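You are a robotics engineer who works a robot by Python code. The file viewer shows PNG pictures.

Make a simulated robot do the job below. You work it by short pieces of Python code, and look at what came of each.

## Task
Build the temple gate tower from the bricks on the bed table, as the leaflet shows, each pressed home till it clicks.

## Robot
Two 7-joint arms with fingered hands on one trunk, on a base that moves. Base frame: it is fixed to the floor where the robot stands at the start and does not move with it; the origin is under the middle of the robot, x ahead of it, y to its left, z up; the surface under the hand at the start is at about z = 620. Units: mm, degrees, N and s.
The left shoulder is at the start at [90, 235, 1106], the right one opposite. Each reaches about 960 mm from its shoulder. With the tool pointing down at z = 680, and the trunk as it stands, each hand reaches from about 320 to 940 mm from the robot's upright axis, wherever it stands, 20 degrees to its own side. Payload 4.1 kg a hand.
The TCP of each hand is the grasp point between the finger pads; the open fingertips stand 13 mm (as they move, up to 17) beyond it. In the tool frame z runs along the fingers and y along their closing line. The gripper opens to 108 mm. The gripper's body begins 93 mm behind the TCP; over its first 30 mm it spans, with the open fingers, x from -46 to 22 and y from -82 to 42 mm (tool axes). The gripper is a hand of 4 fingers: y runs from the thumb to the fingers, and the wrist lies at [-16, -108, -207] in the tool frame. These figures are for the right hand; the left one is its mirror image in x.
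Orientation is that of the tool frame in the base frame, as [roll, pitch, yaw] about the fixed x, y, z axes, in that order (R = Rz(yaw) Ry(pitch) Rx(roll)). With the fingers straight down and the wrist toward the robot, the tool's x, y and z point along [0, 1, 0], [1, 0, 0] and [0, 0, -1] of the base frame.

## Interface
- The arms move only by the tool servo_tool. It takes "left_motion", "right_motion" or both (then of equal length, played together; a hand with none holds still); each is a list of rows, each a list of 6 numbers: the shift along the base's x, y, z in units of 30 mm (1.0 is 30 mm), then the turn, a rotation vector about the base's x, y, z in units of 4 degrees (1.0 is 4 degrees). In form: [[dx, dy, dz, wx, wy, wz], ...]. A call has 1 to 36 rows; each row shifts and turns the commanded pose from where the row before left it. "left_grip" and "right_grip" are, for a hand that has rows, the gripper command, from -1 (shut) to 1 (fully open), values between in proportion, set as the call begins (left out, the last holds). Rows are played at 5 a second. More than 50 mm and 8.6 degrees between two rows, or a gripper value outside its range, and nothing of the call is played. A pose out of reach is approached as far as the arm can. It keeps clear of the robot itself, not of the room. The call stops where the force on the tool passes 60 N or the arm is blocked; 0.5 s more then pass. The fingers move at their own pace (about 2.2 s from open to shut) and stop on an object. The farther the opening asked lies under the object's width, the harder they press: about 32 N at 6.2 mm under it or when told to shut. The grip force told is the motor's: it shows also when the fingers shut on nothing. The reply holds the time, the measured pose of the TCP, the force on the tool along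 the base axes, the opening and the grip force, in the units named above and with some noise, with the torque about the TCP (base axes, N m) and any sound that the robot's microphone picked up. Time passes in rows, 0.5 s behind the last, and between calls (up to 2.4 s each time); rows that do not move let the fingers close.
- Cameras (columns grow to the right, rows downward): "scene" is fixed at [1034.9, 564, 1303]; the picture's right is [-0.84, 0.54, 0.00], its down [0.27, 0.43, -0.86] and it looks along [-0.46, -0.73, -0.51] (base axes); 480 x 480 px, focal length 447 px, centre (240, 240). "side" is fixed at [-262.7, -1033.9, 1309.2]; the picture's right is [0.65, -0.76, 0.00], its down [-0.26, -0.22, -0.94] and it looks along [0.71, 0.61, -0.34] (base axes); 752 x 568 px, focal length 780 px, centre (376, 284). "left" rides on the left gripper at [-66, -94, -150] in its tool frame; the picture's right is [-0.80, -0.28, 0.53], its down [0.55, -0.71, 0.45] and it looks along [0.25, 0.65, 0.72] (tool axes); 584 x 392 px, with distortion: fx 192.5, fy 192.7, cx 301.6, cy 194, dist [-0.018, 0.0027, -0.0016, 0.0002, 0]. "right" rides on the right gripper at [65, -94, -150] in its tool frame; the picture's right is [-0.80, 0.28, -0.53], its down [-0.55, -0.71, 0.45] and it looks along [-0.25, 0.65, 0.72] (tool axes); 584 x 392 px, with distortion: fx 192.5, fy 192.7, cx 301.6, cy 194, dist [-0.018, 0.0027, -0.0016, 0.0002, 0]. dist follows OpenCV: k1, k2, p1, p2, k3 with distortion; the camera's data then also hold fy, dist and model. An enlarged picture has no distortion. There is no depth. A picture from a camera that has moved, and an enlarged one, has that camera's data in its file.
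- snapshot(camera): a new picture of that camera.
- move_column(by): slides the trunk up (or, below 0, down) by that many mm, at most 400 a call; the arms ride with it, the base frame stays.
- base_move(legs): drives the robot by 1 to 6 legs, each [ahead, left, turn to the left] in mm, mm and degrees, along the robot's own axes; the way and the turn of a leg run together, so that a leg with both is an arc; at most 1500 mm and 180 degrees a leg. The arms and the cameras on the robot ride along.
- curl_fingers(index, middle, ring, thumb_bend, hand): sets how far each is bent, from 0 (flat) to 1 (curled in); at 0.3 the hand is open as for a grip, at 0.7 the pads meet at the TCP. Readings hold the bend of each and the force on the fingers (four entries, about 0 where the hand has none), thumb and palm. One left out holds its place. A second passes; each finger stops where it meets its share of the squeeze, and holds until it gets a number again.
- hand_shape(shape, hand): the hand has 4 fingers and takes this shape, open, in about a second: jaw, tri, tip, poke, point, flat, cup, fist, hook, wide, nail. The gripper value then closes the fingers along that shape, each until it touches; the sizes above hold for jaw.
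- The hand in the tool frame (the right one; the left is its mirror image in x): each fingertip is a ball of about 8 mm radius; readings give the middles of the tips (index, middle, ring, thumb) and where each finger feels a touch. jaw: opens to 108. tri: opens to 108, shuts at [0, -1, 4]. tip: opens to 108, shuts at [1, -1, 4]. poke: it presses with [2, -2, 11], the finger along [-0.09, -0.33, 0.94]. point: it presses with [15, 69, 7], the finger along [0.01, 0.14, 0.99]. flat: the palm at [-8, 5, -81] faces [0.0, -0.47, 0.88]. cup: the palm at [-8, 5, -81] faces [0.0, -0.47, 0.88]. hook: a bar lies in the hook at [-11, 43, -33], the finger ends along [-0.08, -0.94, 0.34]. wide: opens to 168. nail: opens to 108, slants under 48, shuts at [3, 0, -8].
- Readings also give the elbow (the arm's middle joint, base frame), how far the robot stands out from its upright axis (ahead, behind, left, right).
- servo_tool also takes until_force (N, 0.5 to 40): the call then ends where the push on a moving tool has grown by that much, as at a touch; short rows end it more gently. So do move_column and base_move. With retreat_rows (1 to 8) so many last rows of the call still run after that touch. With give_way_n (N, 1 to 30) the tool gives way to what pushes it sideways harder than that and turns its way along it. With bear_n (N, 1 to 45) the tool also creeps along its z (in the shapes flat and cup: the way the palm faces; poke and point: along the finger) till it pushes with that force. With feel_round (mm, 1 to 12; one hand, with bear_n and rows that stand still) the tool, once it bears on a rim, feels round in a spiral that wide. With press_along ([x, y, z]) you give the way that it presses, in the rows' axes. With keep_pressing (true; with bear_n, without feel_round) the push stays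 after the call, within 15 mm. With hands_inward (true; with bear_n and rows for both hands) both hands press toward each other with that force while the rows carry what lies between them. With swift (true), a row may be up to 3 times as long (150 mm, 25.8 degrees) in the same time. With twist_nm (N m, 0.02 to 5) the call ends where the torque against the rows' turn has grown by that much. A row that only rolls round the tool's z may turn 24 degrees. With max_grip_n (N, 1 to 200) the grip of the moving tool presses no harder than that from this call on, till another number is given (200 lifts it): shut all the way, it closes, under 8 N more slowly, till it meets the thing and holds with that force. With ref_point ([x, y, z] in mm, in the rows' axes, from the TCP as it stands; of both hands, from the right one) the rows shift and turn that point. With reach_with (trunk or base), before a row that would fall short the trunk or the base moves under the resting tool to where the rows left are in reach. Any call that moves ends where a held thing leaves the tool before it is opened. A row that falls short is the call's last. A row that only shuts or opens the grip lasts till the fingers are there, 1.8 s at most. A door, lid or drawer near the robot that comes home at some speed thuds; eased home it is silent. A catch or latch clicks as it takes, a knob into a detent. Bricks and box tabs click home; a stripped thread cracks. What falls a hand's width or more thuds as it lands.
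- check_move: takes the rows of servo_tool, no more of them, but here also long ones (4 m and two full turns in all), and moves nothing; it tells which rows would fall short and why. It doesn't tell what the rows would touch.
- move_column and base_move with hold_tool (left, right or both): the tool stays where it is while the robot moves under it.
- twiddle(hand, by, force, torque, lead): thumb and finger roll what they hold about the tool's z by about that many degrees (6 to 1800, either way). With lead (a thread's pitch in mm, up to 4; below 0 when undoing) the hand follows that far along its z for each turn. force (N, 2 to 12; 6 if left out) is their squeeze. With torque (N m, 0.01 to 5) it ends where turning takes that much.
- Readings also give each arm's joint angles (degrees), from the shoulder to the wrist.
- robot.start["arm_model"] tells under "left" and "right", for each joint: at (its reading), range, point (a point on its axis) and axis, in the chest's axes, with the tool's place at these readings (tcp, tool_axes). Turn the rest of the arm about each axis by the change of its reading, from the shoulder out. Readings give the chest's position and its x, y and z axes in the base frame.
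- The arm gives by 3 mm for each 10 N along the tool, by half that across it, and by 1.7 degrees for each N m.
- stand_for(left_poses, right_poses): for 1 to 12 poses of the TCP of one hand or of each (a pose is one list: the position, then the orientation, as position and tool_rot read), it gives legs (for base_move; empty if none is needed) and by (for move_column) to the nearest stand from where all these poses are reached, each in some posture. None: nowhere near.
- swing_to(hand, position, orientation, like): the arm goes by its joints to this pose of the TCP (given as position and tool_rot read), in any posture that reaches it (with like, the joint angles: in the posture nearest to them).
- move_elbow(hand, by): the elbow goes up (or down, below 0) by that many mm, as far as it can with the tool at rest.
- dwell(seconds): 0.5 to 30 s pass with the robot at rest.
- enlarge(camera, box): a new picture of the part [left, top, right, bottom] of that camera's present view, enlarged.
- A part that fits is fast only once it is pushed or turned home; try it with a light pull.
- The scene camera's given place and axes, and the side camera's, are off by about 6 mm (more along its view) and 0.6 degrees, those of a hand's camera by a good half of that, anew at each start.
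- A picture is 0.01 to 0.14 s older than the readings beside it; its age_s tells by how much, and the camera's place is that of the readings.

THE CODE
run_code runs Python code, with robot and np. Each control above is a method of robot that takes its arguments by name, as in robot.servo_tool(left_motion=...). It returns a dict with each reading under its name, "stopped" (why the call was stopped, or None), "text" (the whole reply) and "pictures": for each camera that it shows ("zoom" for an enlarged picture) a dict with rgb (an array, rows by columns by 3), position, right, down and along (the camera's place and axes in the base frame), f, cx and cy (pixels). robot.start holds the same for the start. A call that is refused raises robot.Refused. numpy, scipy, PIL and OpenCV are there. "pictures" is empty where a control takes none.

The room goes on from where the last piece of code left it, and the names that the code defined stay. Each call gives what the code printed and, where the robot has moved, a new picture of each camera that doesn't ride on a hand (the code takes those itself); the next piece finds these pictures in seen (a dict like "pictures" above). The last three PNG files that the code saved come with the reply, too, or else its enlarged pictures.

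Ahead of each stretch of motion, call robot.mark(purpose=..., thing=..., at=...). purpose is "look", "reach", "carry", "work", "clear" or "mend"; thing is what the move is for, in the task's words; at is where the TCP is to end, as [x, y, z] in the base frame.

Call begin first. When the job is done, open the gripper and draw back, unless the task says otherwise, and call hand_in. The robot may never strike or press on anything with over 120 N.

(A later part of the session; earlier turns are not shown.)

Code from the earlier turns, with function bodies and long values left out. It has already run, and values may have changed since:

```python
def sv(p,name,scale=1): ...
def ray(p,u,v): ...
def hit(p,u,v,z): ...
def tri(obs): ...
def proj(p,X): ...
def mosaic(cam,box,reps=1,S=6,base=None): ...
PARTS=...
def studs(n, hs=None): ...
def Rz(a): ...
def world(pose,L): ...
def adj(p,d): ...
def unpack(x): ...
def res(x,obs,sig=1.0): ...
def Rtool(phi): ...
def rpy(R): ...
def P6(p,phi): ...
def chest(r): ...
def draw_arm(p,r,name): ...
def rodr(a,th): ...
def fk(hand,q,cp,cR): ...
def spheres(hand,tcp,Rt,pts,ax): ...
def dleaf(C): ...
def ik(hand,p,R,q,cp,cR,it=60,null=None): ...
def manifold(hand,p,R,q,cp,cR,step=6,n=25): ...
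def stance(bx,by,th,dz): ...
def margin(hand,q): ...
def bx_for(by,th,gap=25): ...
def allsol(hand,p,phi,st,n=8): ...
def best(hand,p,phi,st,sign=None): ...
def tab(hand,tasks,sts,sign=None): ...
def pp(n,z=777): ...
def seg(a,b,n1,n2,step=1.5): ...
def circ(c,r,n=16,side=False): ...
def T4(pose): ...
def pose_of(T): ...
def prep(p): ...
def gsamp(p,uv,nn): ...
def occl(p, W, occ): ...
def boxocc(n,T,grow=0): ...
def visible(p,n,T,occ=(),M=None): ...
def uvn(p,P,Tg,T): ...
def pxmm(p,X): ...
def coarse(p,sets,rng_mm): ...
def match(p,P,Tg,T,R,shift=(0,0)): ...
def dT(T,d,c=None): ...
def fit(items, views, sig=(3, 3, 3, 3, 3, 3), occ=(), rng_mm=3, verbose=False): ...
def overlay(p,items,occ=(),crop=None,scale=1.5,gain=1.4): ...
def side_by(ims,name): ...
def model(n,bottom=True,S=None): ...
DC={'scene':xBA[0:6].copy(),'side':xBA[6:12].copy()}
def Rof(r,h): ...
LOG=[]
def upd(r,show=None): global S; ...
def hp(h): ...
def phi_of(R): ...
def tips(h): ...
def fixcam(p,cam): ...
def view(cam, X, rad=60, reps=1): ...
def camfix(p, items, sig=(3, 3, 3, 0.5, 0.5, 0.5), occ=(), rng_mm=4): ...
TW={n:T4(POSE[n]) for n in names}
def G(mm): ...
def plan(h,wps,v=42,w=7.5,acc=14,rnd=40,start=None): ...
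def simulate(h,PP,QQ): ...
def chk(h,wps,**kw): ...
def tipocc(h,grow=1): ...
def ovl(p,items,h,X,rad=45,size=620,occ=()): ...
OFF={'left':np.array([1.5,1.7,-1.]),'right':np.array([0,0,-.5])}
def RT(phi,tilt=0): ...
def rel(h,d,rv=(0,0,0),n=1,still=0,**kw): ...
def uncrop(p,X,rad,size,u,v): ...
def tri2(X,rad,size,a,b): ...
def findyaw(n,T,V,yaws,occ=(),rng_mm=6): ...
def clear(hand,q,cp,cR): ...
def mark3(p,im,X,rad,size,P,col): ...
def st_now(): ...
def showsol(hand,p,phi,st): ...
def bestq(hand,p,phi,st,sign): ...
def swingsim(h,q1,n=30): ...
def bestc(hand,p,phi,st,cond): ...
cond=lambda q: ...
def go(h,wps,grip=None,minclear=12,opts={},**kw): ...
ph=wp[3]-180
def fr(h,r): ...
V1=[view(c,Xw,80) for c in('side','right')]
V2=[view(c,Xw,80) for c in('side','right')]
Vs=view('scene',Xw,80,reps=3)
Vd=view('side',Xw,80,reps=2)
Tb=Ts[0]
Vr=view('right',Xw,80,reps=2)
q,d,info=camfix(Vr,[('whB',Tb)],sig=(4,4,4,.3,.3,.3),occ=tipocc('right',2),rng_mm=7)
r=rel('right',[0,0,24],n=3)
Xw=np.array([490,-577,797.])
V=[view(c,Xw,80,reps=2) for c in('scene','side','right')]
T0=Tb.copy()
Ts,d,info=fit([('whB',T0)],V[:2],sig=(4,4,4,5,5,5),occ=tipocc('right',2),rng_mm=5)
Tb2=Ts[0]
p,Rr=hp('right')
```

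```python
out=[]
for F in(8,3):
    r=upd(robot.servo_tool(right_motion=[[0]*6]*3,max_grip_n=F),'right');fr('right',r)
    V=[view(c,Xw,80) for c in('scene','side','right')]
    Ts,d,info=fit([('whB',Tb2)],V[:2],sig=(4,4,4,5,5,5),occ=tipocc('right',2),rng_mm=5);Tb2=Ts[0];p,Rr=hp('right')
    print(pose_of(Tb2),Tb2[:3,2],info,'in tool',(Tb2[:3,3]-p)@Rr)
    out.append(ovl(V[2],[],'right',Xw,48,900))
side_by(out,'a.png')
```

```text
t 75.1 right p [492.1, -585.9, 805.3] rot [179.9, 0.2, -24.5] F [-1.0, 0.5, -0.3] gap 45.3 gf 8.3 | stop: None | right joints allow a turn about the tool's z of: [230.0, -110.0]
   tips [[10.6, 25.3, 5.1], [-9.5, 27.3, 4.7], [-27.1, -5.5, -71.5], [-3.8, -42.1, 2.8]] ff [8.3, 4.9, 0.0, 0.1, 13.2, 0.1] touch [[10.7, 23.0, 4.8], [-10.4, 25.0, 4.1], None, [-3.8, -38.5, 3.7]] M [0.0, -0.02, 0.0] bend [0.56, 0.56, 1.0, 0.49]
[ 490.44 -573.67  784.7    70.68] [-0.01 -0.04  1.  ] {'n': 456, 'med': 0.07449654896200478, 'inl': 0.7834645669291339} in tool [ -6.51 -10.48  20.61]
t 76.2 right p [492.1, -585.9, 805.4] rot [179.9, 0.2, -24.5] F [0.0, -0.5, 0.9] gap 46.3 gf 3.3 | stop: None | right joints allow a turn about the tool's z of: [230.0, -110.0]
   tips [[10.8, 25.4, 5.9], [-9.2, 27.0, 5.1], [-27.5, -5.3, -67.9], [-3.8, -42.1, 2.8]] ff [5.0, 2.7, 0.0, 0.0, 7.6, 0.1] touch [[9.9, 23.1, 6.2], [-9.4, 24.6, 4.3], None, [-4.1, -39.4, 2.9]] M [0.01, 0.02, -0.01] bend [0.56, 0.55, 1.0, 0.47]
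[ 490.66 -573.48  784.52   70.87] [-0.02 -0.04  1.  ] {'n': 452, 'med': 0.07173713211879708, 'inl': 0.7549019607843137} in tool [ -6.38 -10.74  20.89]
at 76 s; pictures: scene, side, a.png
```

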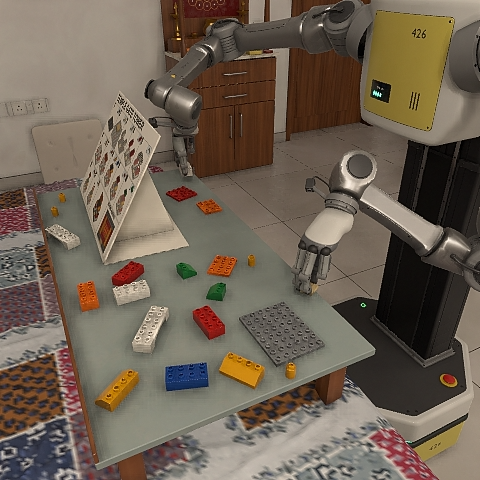

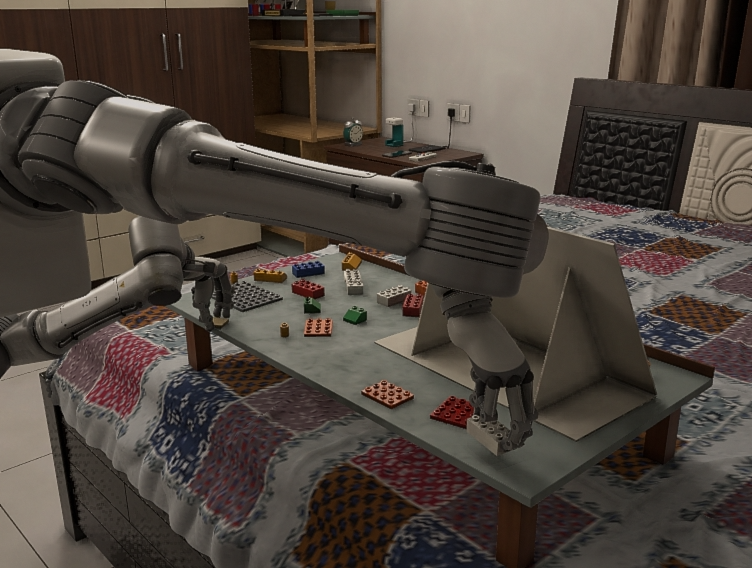

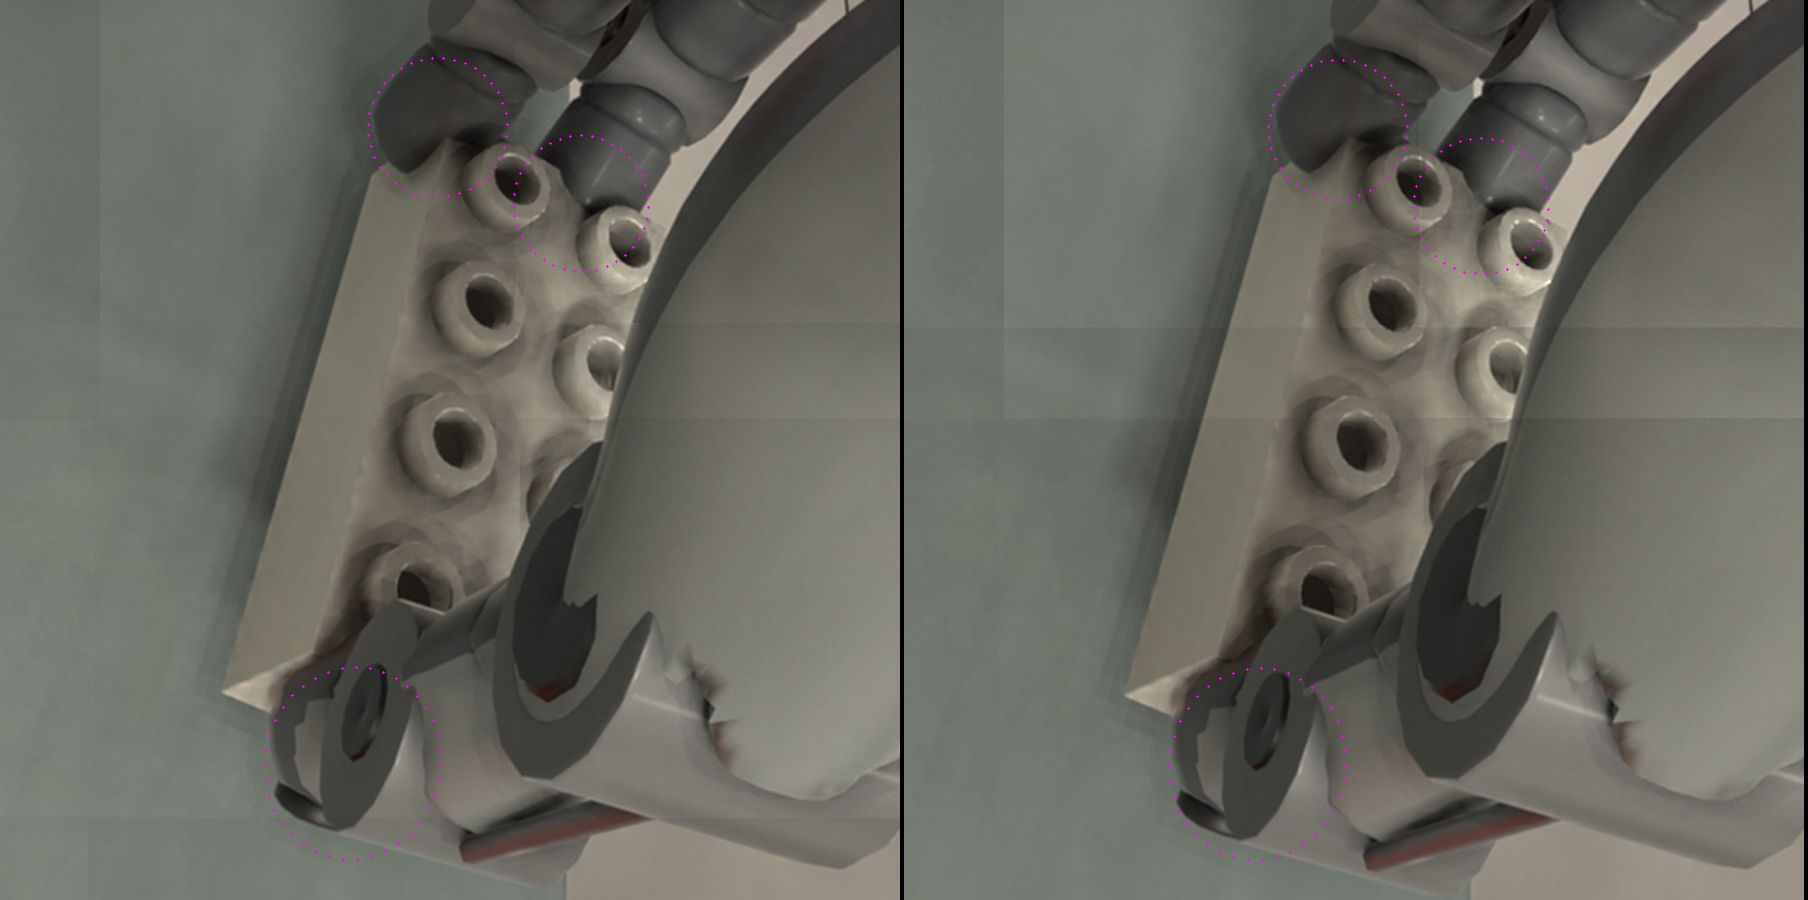

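```python
for r in LOG[3:]:
    for h in('left','right'):
        if abs(r[h+'_ft_force'][2])>1.5 or r[h+'_grip_force']>.8:
            t=np.array(r[h+'_fingertips']);print(r['t'],h,r[h+'_shape'],'z',r[h+'_position'][2],'Fz',r[h+'_ft_force'][2],'gap',r[h+'_finger_gap'],'gf',r[h+'_grip_force'],'ff',r[h+'_finger forces'],'sep',round(t[0,1]-t[3,1],1),'touch',r.get(h+'_touch'))
```

```text
9.2 left tri z 777.1 Fz 15.6 gap 45.1 gf 0.2 ff [0.0, 0.0, 0.0, 0.0, 0.0, 0.0] sep 60.7 touch None
11.1 left tri z 778.7 Fz 6.8 gap 19.7 gf 3.2 ff [0.0, 0.1, 0.1, 0.0, 0.0, 0.0] sep 28.8 touch None
12.6 left tri z 779.1 Fz 3.6 gap 9.0 gf 5.6 ff [0.1, 0.2, 0.0, 0.0, 0.1, 0.2] sep 16.2 touch None
13.7 left tri z 790.0 Fz 0.4 gap 3.5 gf 6.6 ff [0.0, 0.1, 0.0, 0.0, 0.0, 0.0] sep 14.0 touch None
15.3 left tri z 779.8 Fz 0.1 gap 0.0 gf 6.2 ff [0.0, 0.1, 0.0, 0.0, 0.0, 0.0] sep 7.7 touch None
16.2 left tri z 794.0 Fz 0.7 gap 0.0 gf 6.0 ff [0.0, 0.0, 0.1, 0.0, 0.0, 0.0] sep 5.7 touch None
19.5 left tri z 776.3 Fz 3.5 gap 40.2 gf 0.0 ff [0.0, 0.0, 0.0, 0.0, 0.0, 0.0] sep 55.8 touch None
21.8 left tri z 777.9 Fz 7.5 gap 25.1 gf 1.9 ff [0.1, 0.0, 0.0, 0.0, 0.1, 0.1] sep 37.2 touch None
24.9 left tri z 781.8 Fz 2.5 gap 10.8 gf 0.1 ff [0.0, 0.0, 0.0, 0.0, 0.1, 0.1] sep 27.7 touch None
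25.8 left tri z 781.6 Fz 0.2 gap 9.2 gf 1.0 ff [0.0, 0.0, 0.0, 0.0, 0.0, 0.0] sep 23.3 touch None
34.8 left nail z 765.1 Fz 3.1 gap 42.3 gf 0.1 ff [0.3, 0.1, 0.1, 0.0, 0.1, 0.1] sep 57.4 touch None
36.7 left nail z 765.8 Fz 2.4 gap 20.5 gf 3.9 ff [0.3, 0.0, 0.0, 0.1, 0.5, 0.0] sep 32.4 touch [None, None, None, [-4.1, -14.1, -2.6]]
39.4 left nail z 767.2 Fz 3.5 gap 19.6 gf 0.0 ff [0.1, 0.0, 0.1, 0.0, 0.8, 0.0] sep 36.8 touch [None, None, None, [-2.4, -19.3, -2.5]]
41.5 left nail z 766.0 Fz 6.0 gap 9.7 gf 0.0 ff [0.1, 0.0, 0.0, 0.0, 0.1, 0.0] sep 25.7 touch None
52.0 left tri z 773.6 Fz 2.9 gap 43.0 gf 0.1 ff [0.0, 0.0, 0.0, 0.0, 0.0, 0.0] sep 58.6 touch None
53.8 left tri z 776.1 Fz 11.5 gap 24.9 gf 4.6 ff [0.0, 0.0, 0.1, 0.0, 0.1, 0.1] sep 37.2 touch None
55.8 left tri z 770.4 Fz 3.6 gap 44.5 gf 0.1 ff [0.0, 0.0, 0.0, 0.0, 0.0, 0.0] sep 58.9 touch None
58.6 left tri z 773.0 Fz 5.3 gap 31.9 gf 2.8 ff [0.0, 0.0, 0.1, 0.1, 0.0, 0.0] sep 45.2 touch None
71.7 right tri z 781.3 Fz 4.7 gap 54.9 gf 2.0 ff [0.0, 0.0, 0.0, 0.0, 0.0, 0.1] sep 70.6 touch None
72.9 right tri z 783.3 Fz 5.7 gap 42.6 gf 25.3 ff [0.0, 0.1, 0.1, 0.0, 0.0, 0.0] sep 66.2 touch None
74.0 right tri z 805.7 Fz -0.7 gap 39.8 gf 25.3 ff [16.2, 12.2, 0.0, 0.0, 28.3, 0.1] sep 65.1 touch [[10.8, 24.3, 5.0], [-9.3, 26.3, 6.1], None, [-4.2, -37.6, 3.8]]
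75.1 right tri z 805.3 Fz -0.3 gap 45.3 gf 8.3 ff [8.3, 4.9, 0.0, 0.1, 13.2, 0.1] sep 67.4 touch [[10.7, 23.0, 4.8], [-10.4, 25.0, 4.1], None, [-3.8, -38.5, 3.7]]
76.2 right tri z 805.4 Fz 0.9 gap 46.3 gf 3.3 ff [5.0, 2.7, 0.0, 0.0, 7.6, 0.1] sep 67.5 touch [[9.9, 23.1, 6.2], [-9.4, 24.6, 4.3], None, [-4.1, -39.4, 2.9]]
at 76 s; pictures: none, as the robot has not moved
```

```python
def xedge(y): return 499.66+(y+209.9)*.1174-2.3
robot.mark(purpose='mend',thing='tan tile',at=[529,42,774])
p,R=hp('left');phi=24.5
r=go('left',[((534.2,41.6,773.6),R)],grip=41,v=2.5,acc=2,opts=dict(max_grip_n=200))
r=upd(robot.servo_tool(left_motion=[list(Rtool(phi)@[0,-1.5,0]/30)+[0,0,0]]+[[0]*6]*4,left_grip=G(27.5),max_grip_n=2),'left');fr('left',r)
Xc=np.array([535,43,770.]);V=[view(c,Xc,60) for c in('scene','side','left')]
T0=TW['tile'].copy();T0[:3,3]+=Rtool(phi)@[0,-3,0]
Ts,d,info=fit([('tile',T0)],V[:2],sig=(4,4,1,3,3,8),occ=tipocc('left',2),rng_mm=4);T=Ts[0];print(pose_of(T),d,info,(T[:3,3]-hp('left')[0])@hp('left')[1])
side_by([ovl(p,[('tile',T)],None,Xc,36,620) for p in V],'a.png')
```

```text
t 77.3 left p [533.5, 42.9, 772.8] rot [169.7, -0.1, 114.5] F [-0.1, 0.4, -0.2] gap 38.6 gf 0.0 | stop: None | left joints allow a turn about the tool's z of: [360.0, -40.0]
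   err [ 0.7 -1.3  0.8] q [-0.7, 12.1, -44.3, 126.3, -38.4, -101.5, 63.7] clear 120 sim 117
t 78.7 left p [532.9, 41.6, 774.0] rot [169.7, -0.1, 114.5] F [-1.1, -0.6, 1.0] gap 28.6 gf 1.8 | stop: None | left joints allow a turn about the tool's z of: [360.0, -40.0]
   tips [[-9.0, 22.7, 4.1], [8.5, 22.4, 3.5], [27.1, -6.9, -62.9], [1.2, -20.9, 2.8]] ff [0.5, 0.3, 0.0, 0.1, 0.0, 0.0] touch [[-8.3, 15.2, 6.8], None, None, None] M [-0.02, 0.0, -0.01] bend [0.59, 0.6, 0.97, 0.6]
[536.8   44.17 762.07 112.17] [-0.53  0.87  0.07  0.03  0.13 -2.57] {'n': 104, 'med': 0.0802447464600077, 'inl': 0.8055555555555556} [ 0.7   2.41 12.56]
at 79 s; pictures: scene, side, a.png
```

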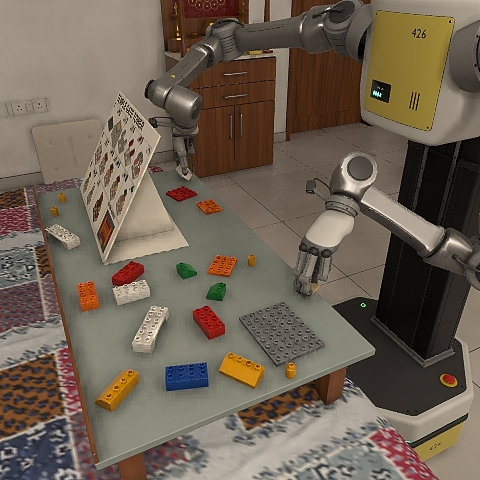

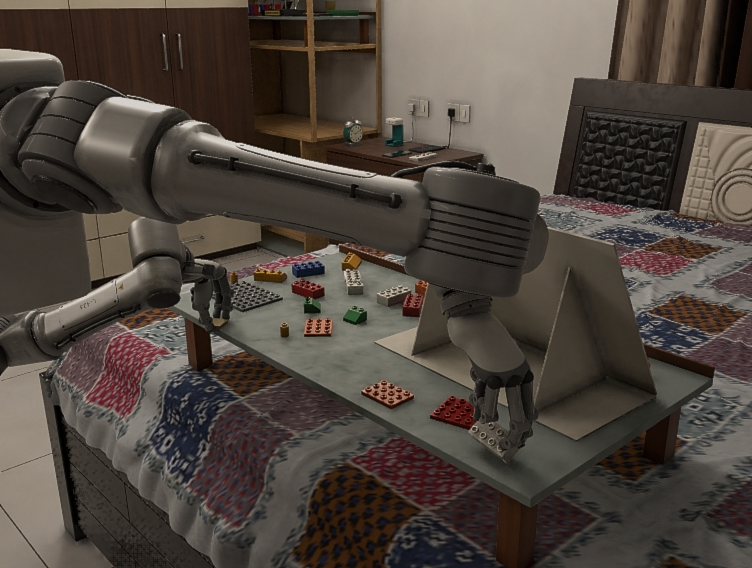

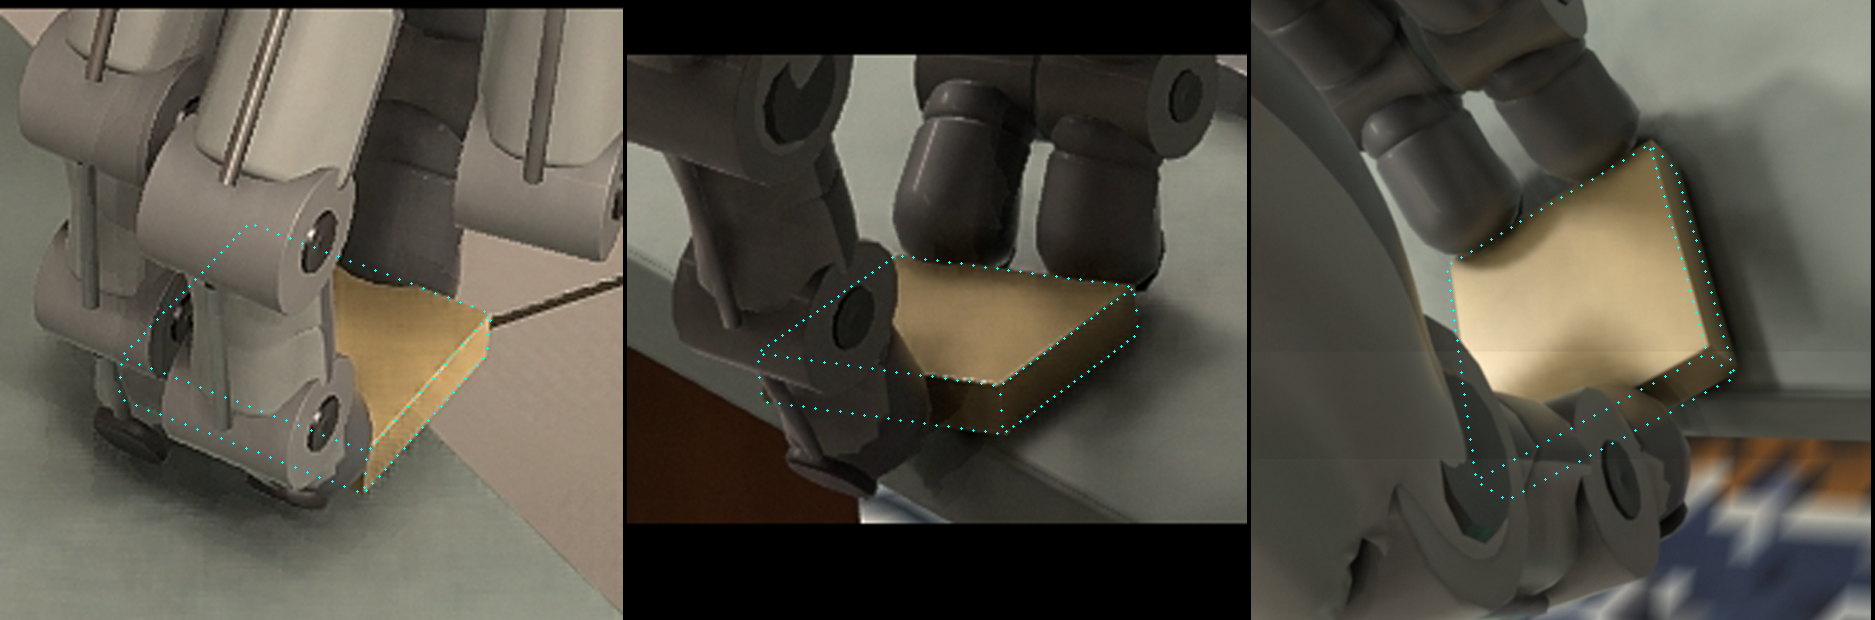

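```python
TW['tile']=T
r=LOG[-1];print({k:v for k,v in r.items() if k.startswith('right')});print({k:v for k,v in LOG[-2].items() if k.startswith('right')})
V=[view(c,Xw-[0,0,5],90) for c in('scene','side','right')]
side_by([ovl(p_,[('whB',Tb2)],'right',Xw-[0,0,5],52,620) for p_ in V],'a.png')
```

```text
{'right_position': [492.0, -585.9, 805.3], 'right_tool_rot': [179.9, 0.2, -24.5], 'right_ft_force': [0.2, -0.4, -0.6], 'right_mean force': [0.07, -0.2, -0.12], 'right_moment': [0.02, -0.01, 0.0], 'right_finger_gap': 45.0, 'right_grip_force': 3.4, 'right_shape': 'tri', 'right_bend': [0.54, 0.58, 0.99, 0.49], 'right_finger forces': [0.0, 0.0, 0.0, 0.0, 0.1, 0.0], 'right_fingertips': [[10.6, 27.0, 5.8], [-10.0, 25.0, 4.0], [-27.3, -6.4, -66.0], [-4.4, -41.3, 2.9]], 'right_joint angles': [48.5, 73.0, -63.3, 102.3, -120.1, 106.0, -32.8], 'right_elbow': [276.4, -674.4, 1126.2]}
{'right_position': [492.1, -585.9, 805.3], 'right_tool_rot': [179.9, 0.2, -24.5], 'right_ft_force': [-0.4, 0.0, -0.2], 'right_moment': [-0.01, -0.03, -0.02], 'right_finger_gap': 45.7, 'right_grip_force': 2.9, 'right_shape': 'tri', 'right_bend': [0.56, 0.55, 0.99, 0.48], 'right_finger forces': [5.0, 2.4, 0.0, 0.1, 7.4, 0.0], 'right_fingertips': [[10.8, 25.4, 5.9], [-9.2, 27.0, 5.1], [-27.3, -6.4, -66.0], [-3.8, -42.1, 2.8]], 'right_touch': [[9.9, 23.3, 5.5], [-10.3, 25.9, 3.2], None, [-4.4, -39.8, 3.2]], 'right_joint angles': [48.5, 73.0, -63.3, 102.3, -120.1, 106.0, -32.8], 'right_elbow': [276.4, -674.4, 1126.2]}
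at 79 s; pictures: a.png
```

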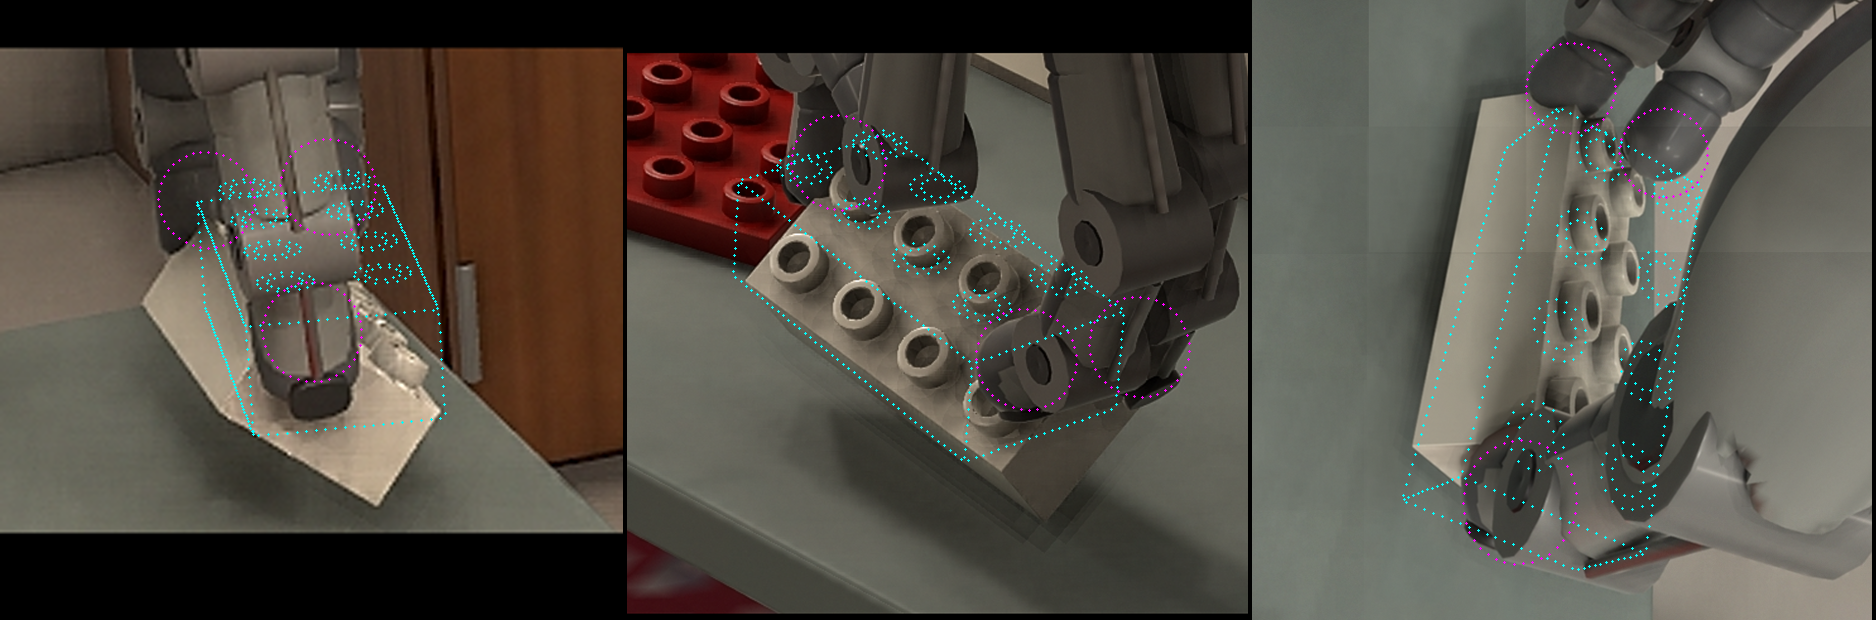

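```python
best_=None
piv=Tb2[:3,3]+Tb2[:3,:3]@[0,-9,15];axis=Tb2[:3,0]
for a in(-45,-38,-30):
    T0=dT(Tb2,np.r_[0,0,0,axis*a],piv)
    Ts,d,info=fit([('whB',T0)],V[:2],sig=(5,5,5,10,10,10),occ=tipocc('right',2),rng_mm=6)
    Ts,d,info=fit([('whB',Ts[0])],V[:2],sig=(5,5,5,10,10,10),occ=tipocc('right',2),rng_mm=3)
    if best_ is None or info['inl']>best_[1]['inl']: best_=(Ts[0],info)
Tb3=best_[0];cor=np.array([[a*32,b*16,0] for a in(-1,1) for b in(-1,1)])@Tb3[:3,:3].T+Tb3[:3,3]
print(best_[1],Tb3[:3,2],cor);print('tips in brick frame',(tips('right')-Tb3[:3,3])@Tb3[:3,:3])
side_by([ovl(p_,[('whB',Tb3)],'right',Xw-[0,0,5],52,620) for p_ in V],'a.png')
```

```text
{'n': 404, 'med': 0.09022442656979317, 'inl': 0.608433734939759} [-0.62  0.1   0.78] [[ 504.75 -612.42  786.21]
 [ 480.86 -604.66  766.37]
 [ 521.   -550.68  790.76]
 [ 497.11 -542.93  770.93]]
tips in brick frame [[-37.05 -14.15  18.95]
 [-31.47   0.57  32.51]
 [  7.38 -32.33  92.45]
 [ 32.83 -10.31  19.26]]
at 79 s; pictures: a.png
```

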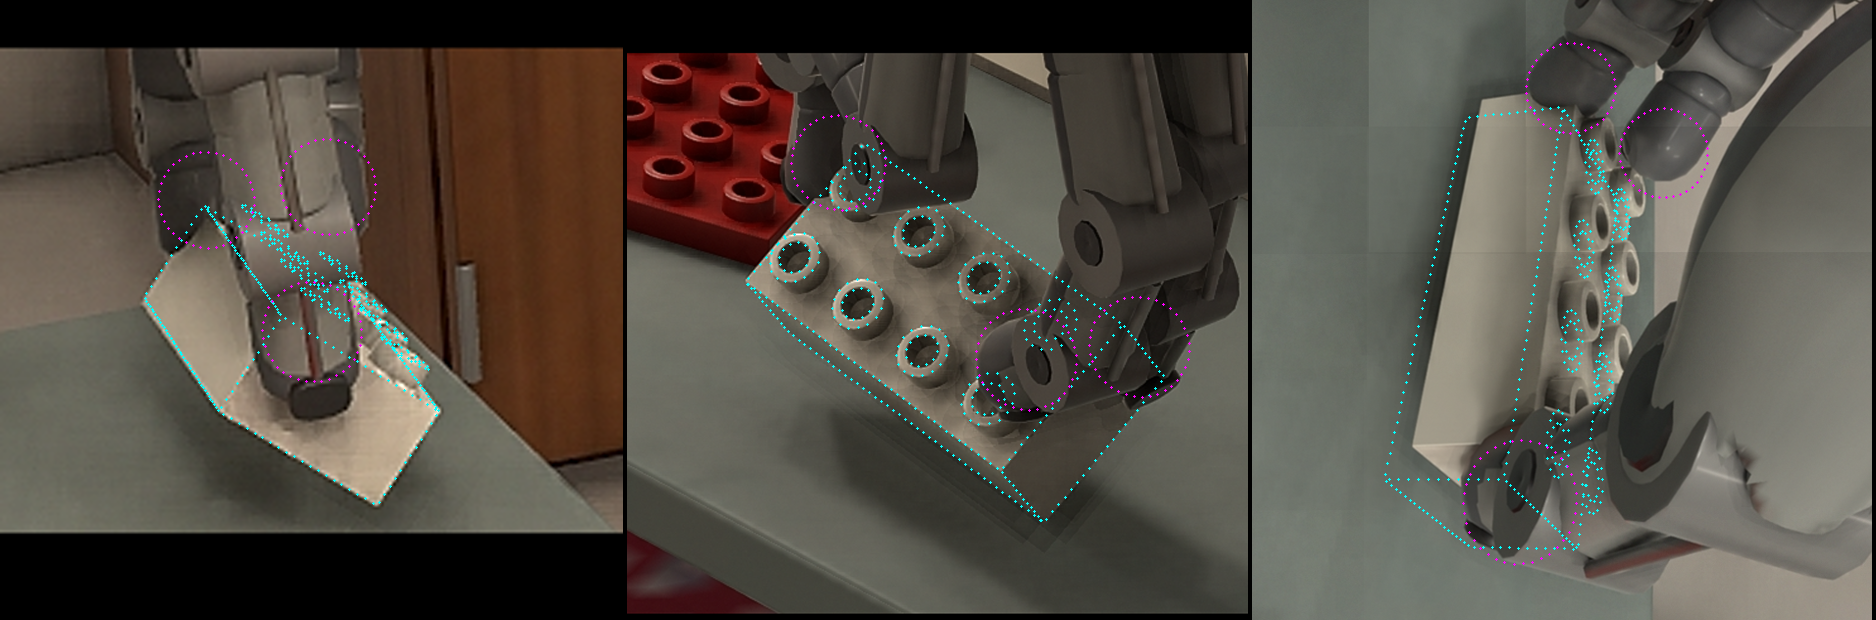

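```python
import inspect
print(list(PARTS.keys()))
a=robot.snapshot(camera='scene')['pictures']['scene']; b=robot.snapshot(camera='side')['pictures']['side']
sv(a,'a.png',2); sv(b,'b.png',1.5)
```

```text
['base', 'tile', 'whA', 'whB', 'redA', 'redB', 'archA', 'archB', 'r1', 'r2', 'r3', 'r4', 'orA', 'orB', 'yelA', 'yelB', 'blue', 'redP', 'grA', 'grB', 'orBr']
at 79 s; pictures: a.png, b.png
```

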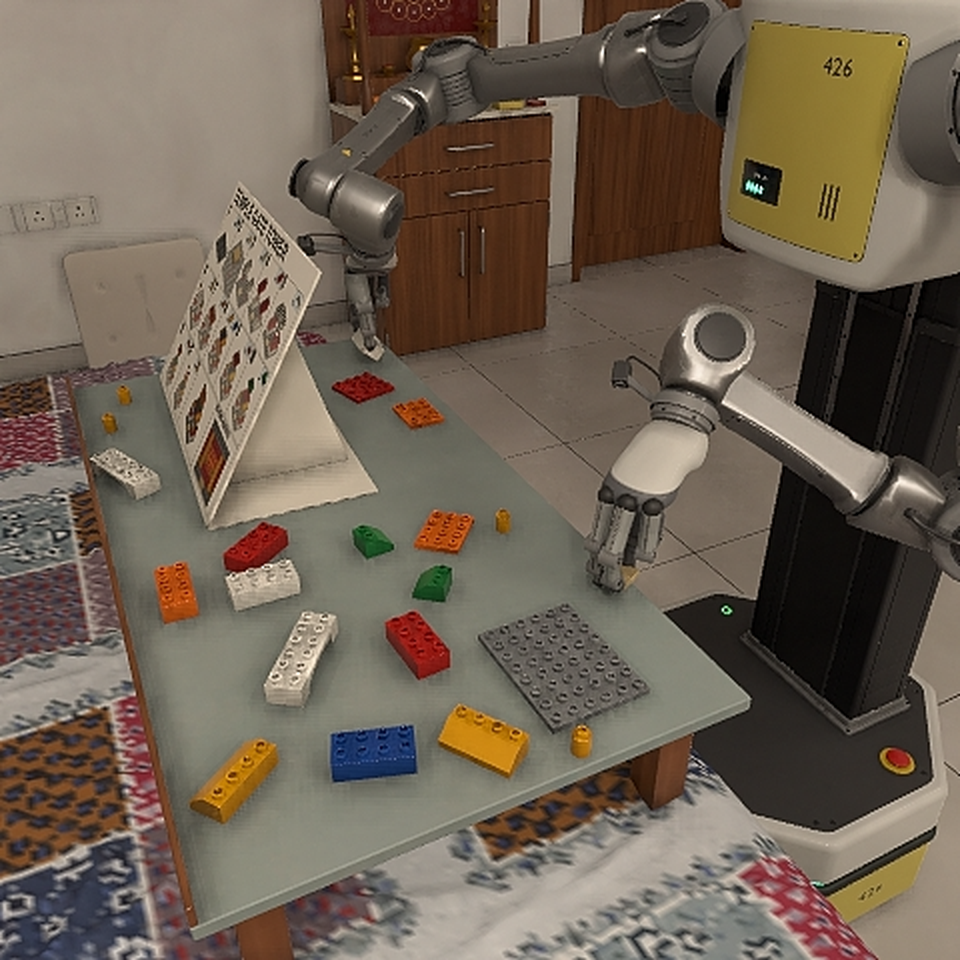

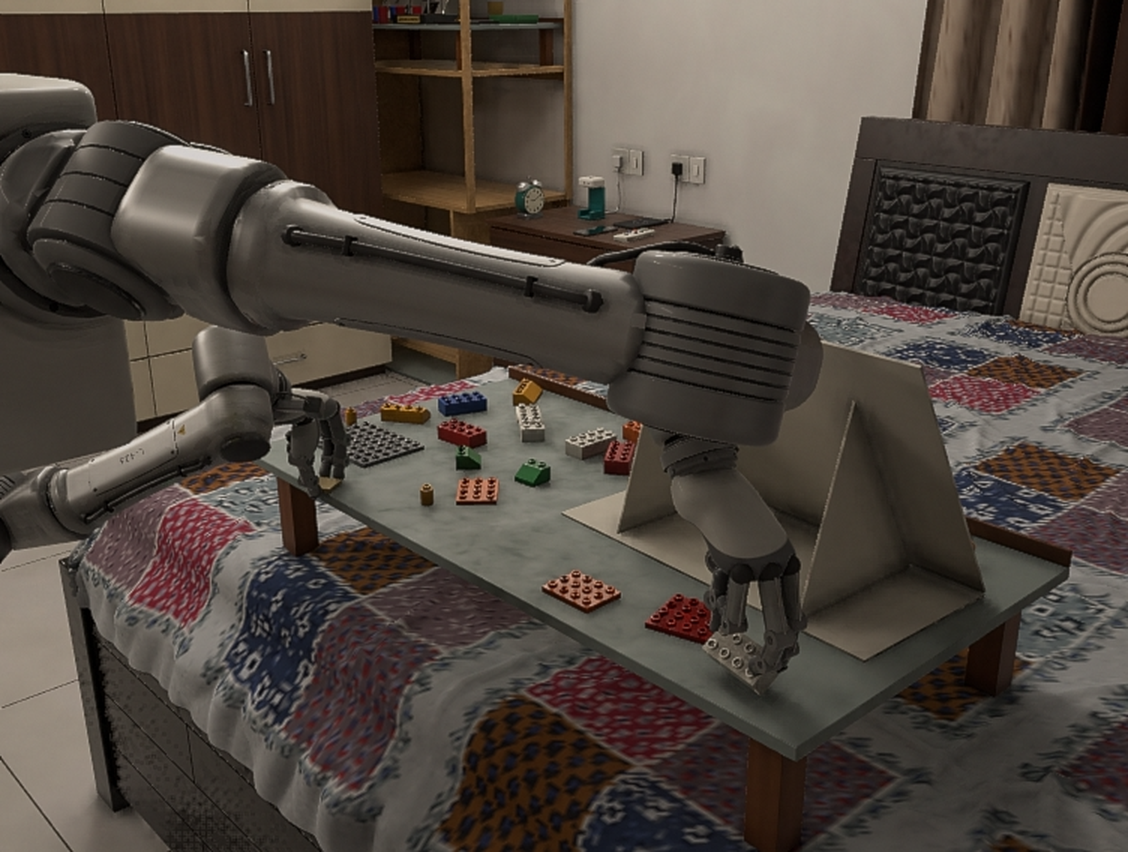

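```python
print(Tb3.round(2)); print(tips('right').round(1)); print(PARTS['whB'],PARTS['tile'],PARTS['archA'],PARTS['orA'],PARTS['yelA'],PARTS['grA'],PARTS['r1'],PARTS['redP'])
X=Tb3[:3,3]+[0,0,10]
V=[view('side',X,60),view('scene',X,60)]
side_by([ovl(p,[('whB',Tb3)],'right',X,60) for p in V],'a.png')
print(OFF,DC)
```

```text
[[   0.25   -0.75   -0.62  500.93]
 [   0.96    0.24    0.1  -577.67]
 [   0.07   -0.62    0.78  778.57]
 [   0.      0.      0.      1.  ]]
[[ 490.4 -614.9  799.5]
 [ 472.5 -604.5  801.4]
 [ 470.1 -568.7  871.4]
 [ 505.1 -546.5  802.3]]
(4, 2, 19.2, 'b') (2, 2, 6.4, 't') (6, 2, 19.2, 'b') (4, 3, 6.4, 'b') (4, 2, 19.2, 's') (2, 2, 19.2, 's') (1, 1, 19.2, 'r') (4, 4, 6.4, 'b')
{'left': array([ 1.6,  1.3, -0.6]), 'right': array([ 1. ,  1. , -0.6])} {'scene': array([ 0.27,  0.75,  0.16,  0.47, -0.61, -0.45]), 'side': array([ 1.99,  0.21, -1.04,  0.41,  0.08,  0.03]), 'left': array([-1.22,  0.46, -0.26,  0.11, -0.06, -0.05]), 'right': array([ 1.25, -0.33,  0.04, -0.24, -0.4 , -0.06])}
at 79 s; pictures: a.png
```

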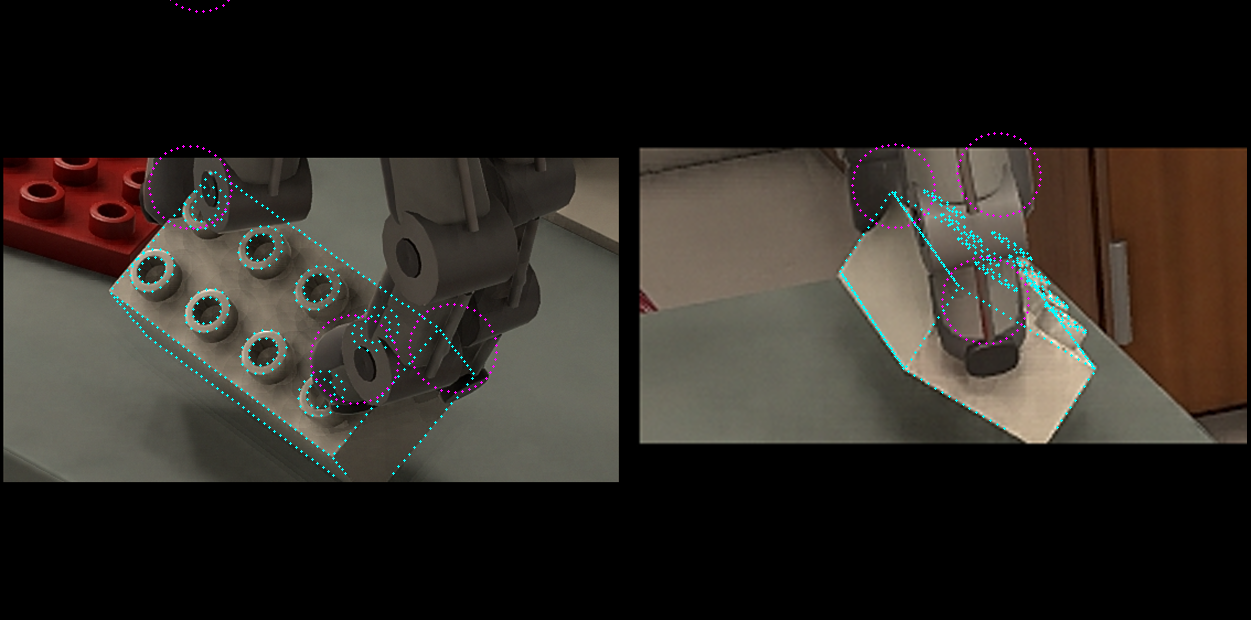

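```python
X=Tb3[:3,3]+[0,0,35]
def view2(cam,X,rad=60,reps=1):
    return view(cam,np.array([X+[0,0,rad*.5],X-[0,0,rad*.7]]),rad,reps)
V=[view2('side',X,65),view2('scene',X,65)]
side_by([ovl(p,[],'right',X,65,size=800) for p in V],'a.png')
p=robot.snapshot(camera='right')['pictures']['right']; sv(p,'b.png',2)
```

```text
at 79 s; pictures: a.png, b.png
```

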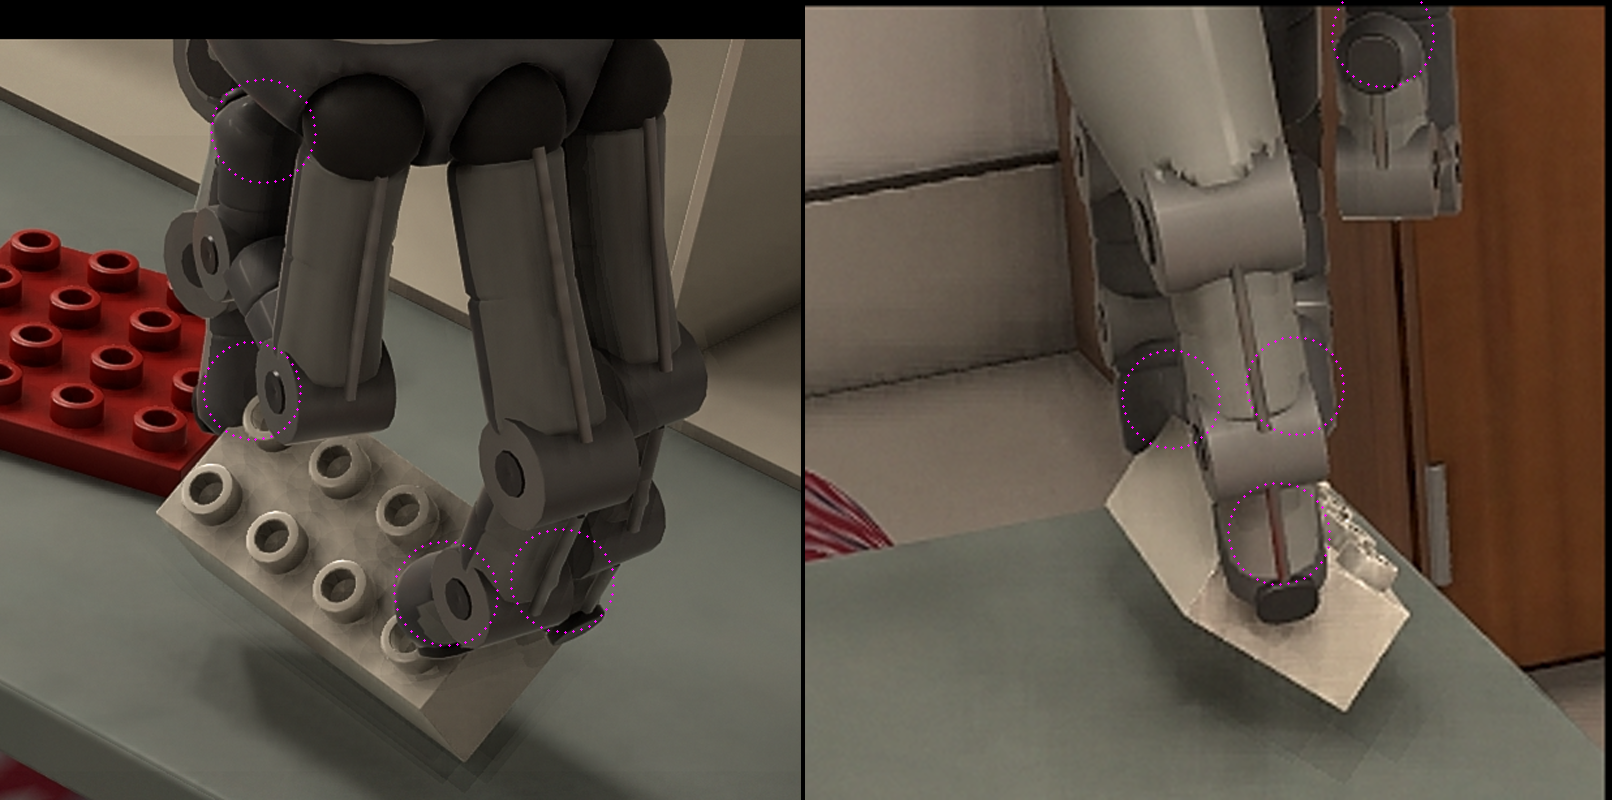

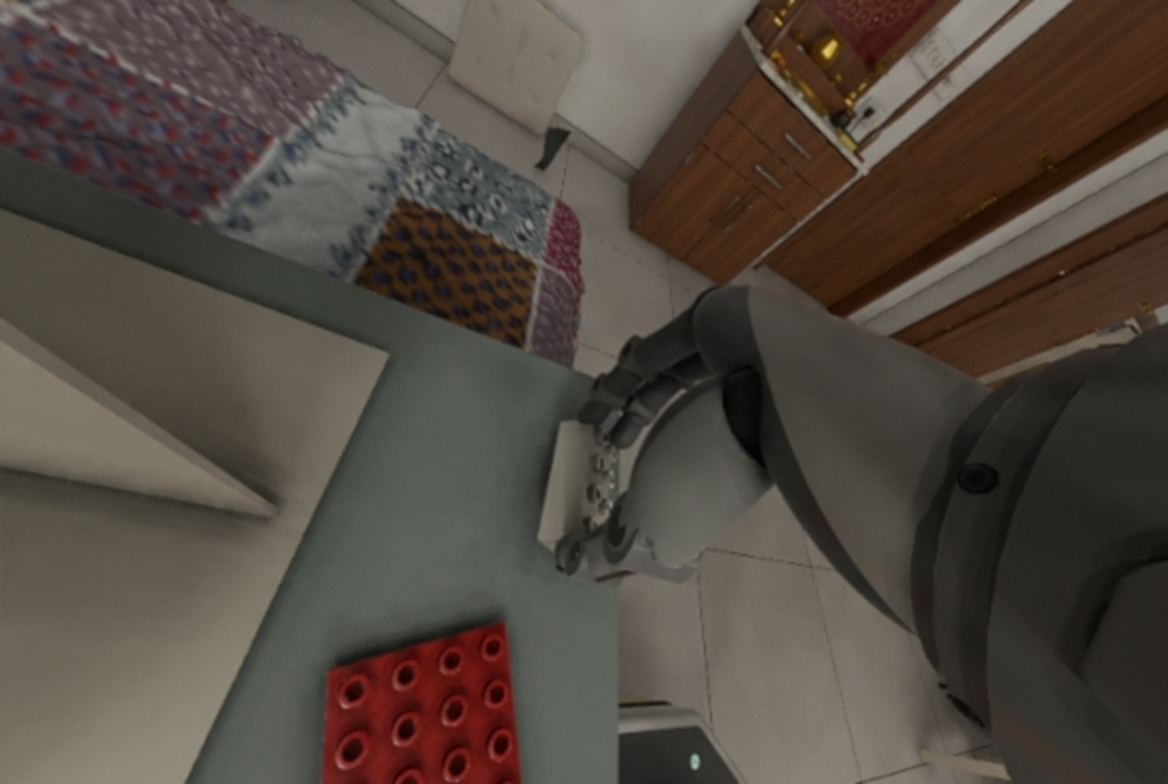

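```python
p,R=hp('right')
robot.mark(purpose='mend',thing='white 2x4 brick',at=[float(p[0]),float(p[1]),float(p[2]-9)])
r=rel('right',(0,0,-9),n=3,still=0,until_force=4)
fr('right',r)
r=rel('right',(0,0,0),n=1,right_grip=G(92))
fr('right',r)
X=Tb3[:3,3]+[0,0,5]
V=[view2('side',X,65),view2('scene',X,65)]
side_by([ovl(p,[],'right',X,65,size=700) for p in V],'a.png')
```

```text
t 79.8 right p [491.0, -586.7, 797.2] rot [179.8, 0.1, -24.6] F [-0.8, 0.1, 3.3] gap 46.1 gf 3.9 | stop: None | right joints allow a turn about the tool's z of: [230.0, -110.0]
   tips [[10.6, 25.5, 6.3], [-10.1, 24.1, 3.7], [-27.3, -6.4, -66.0], [-4.8, -41.6, 3.3]] ff [3.8, 0.3, 0.0, 0.0, 4.2, 0.0] touch [[10.7, 25.1, 5.4], None, None, [-4.7, -38.7, 2.6]] M [0.0, -0.04, -0.03] bend [0.55, 0.58, 0.99, 0.47]
t 80.7 right p [491.6, -585.7, 795.3] rot [180.0, 0.1, -24.6] F [-0.9, 0.5, 0.8] gap 88.2 gf 0.2 | stop: None | right joints allow a turn about the tool's z of: [230.0, -110.0]
   tips [[9.3, 52.9, 4.1], [-9.2, 53.4, 3.9], [-27.4, -8.3, -59.8], [-6.2, -53.3, 1.9]] ff [0.0, 0.0, 0.0, 0.0, 0.0, 0.0] touch None M [0.01, -0.01, 0.02] bend [0.36, 0.36, 0.95, 0.38]
at 81 s; pictures: scene, side, a.png
```

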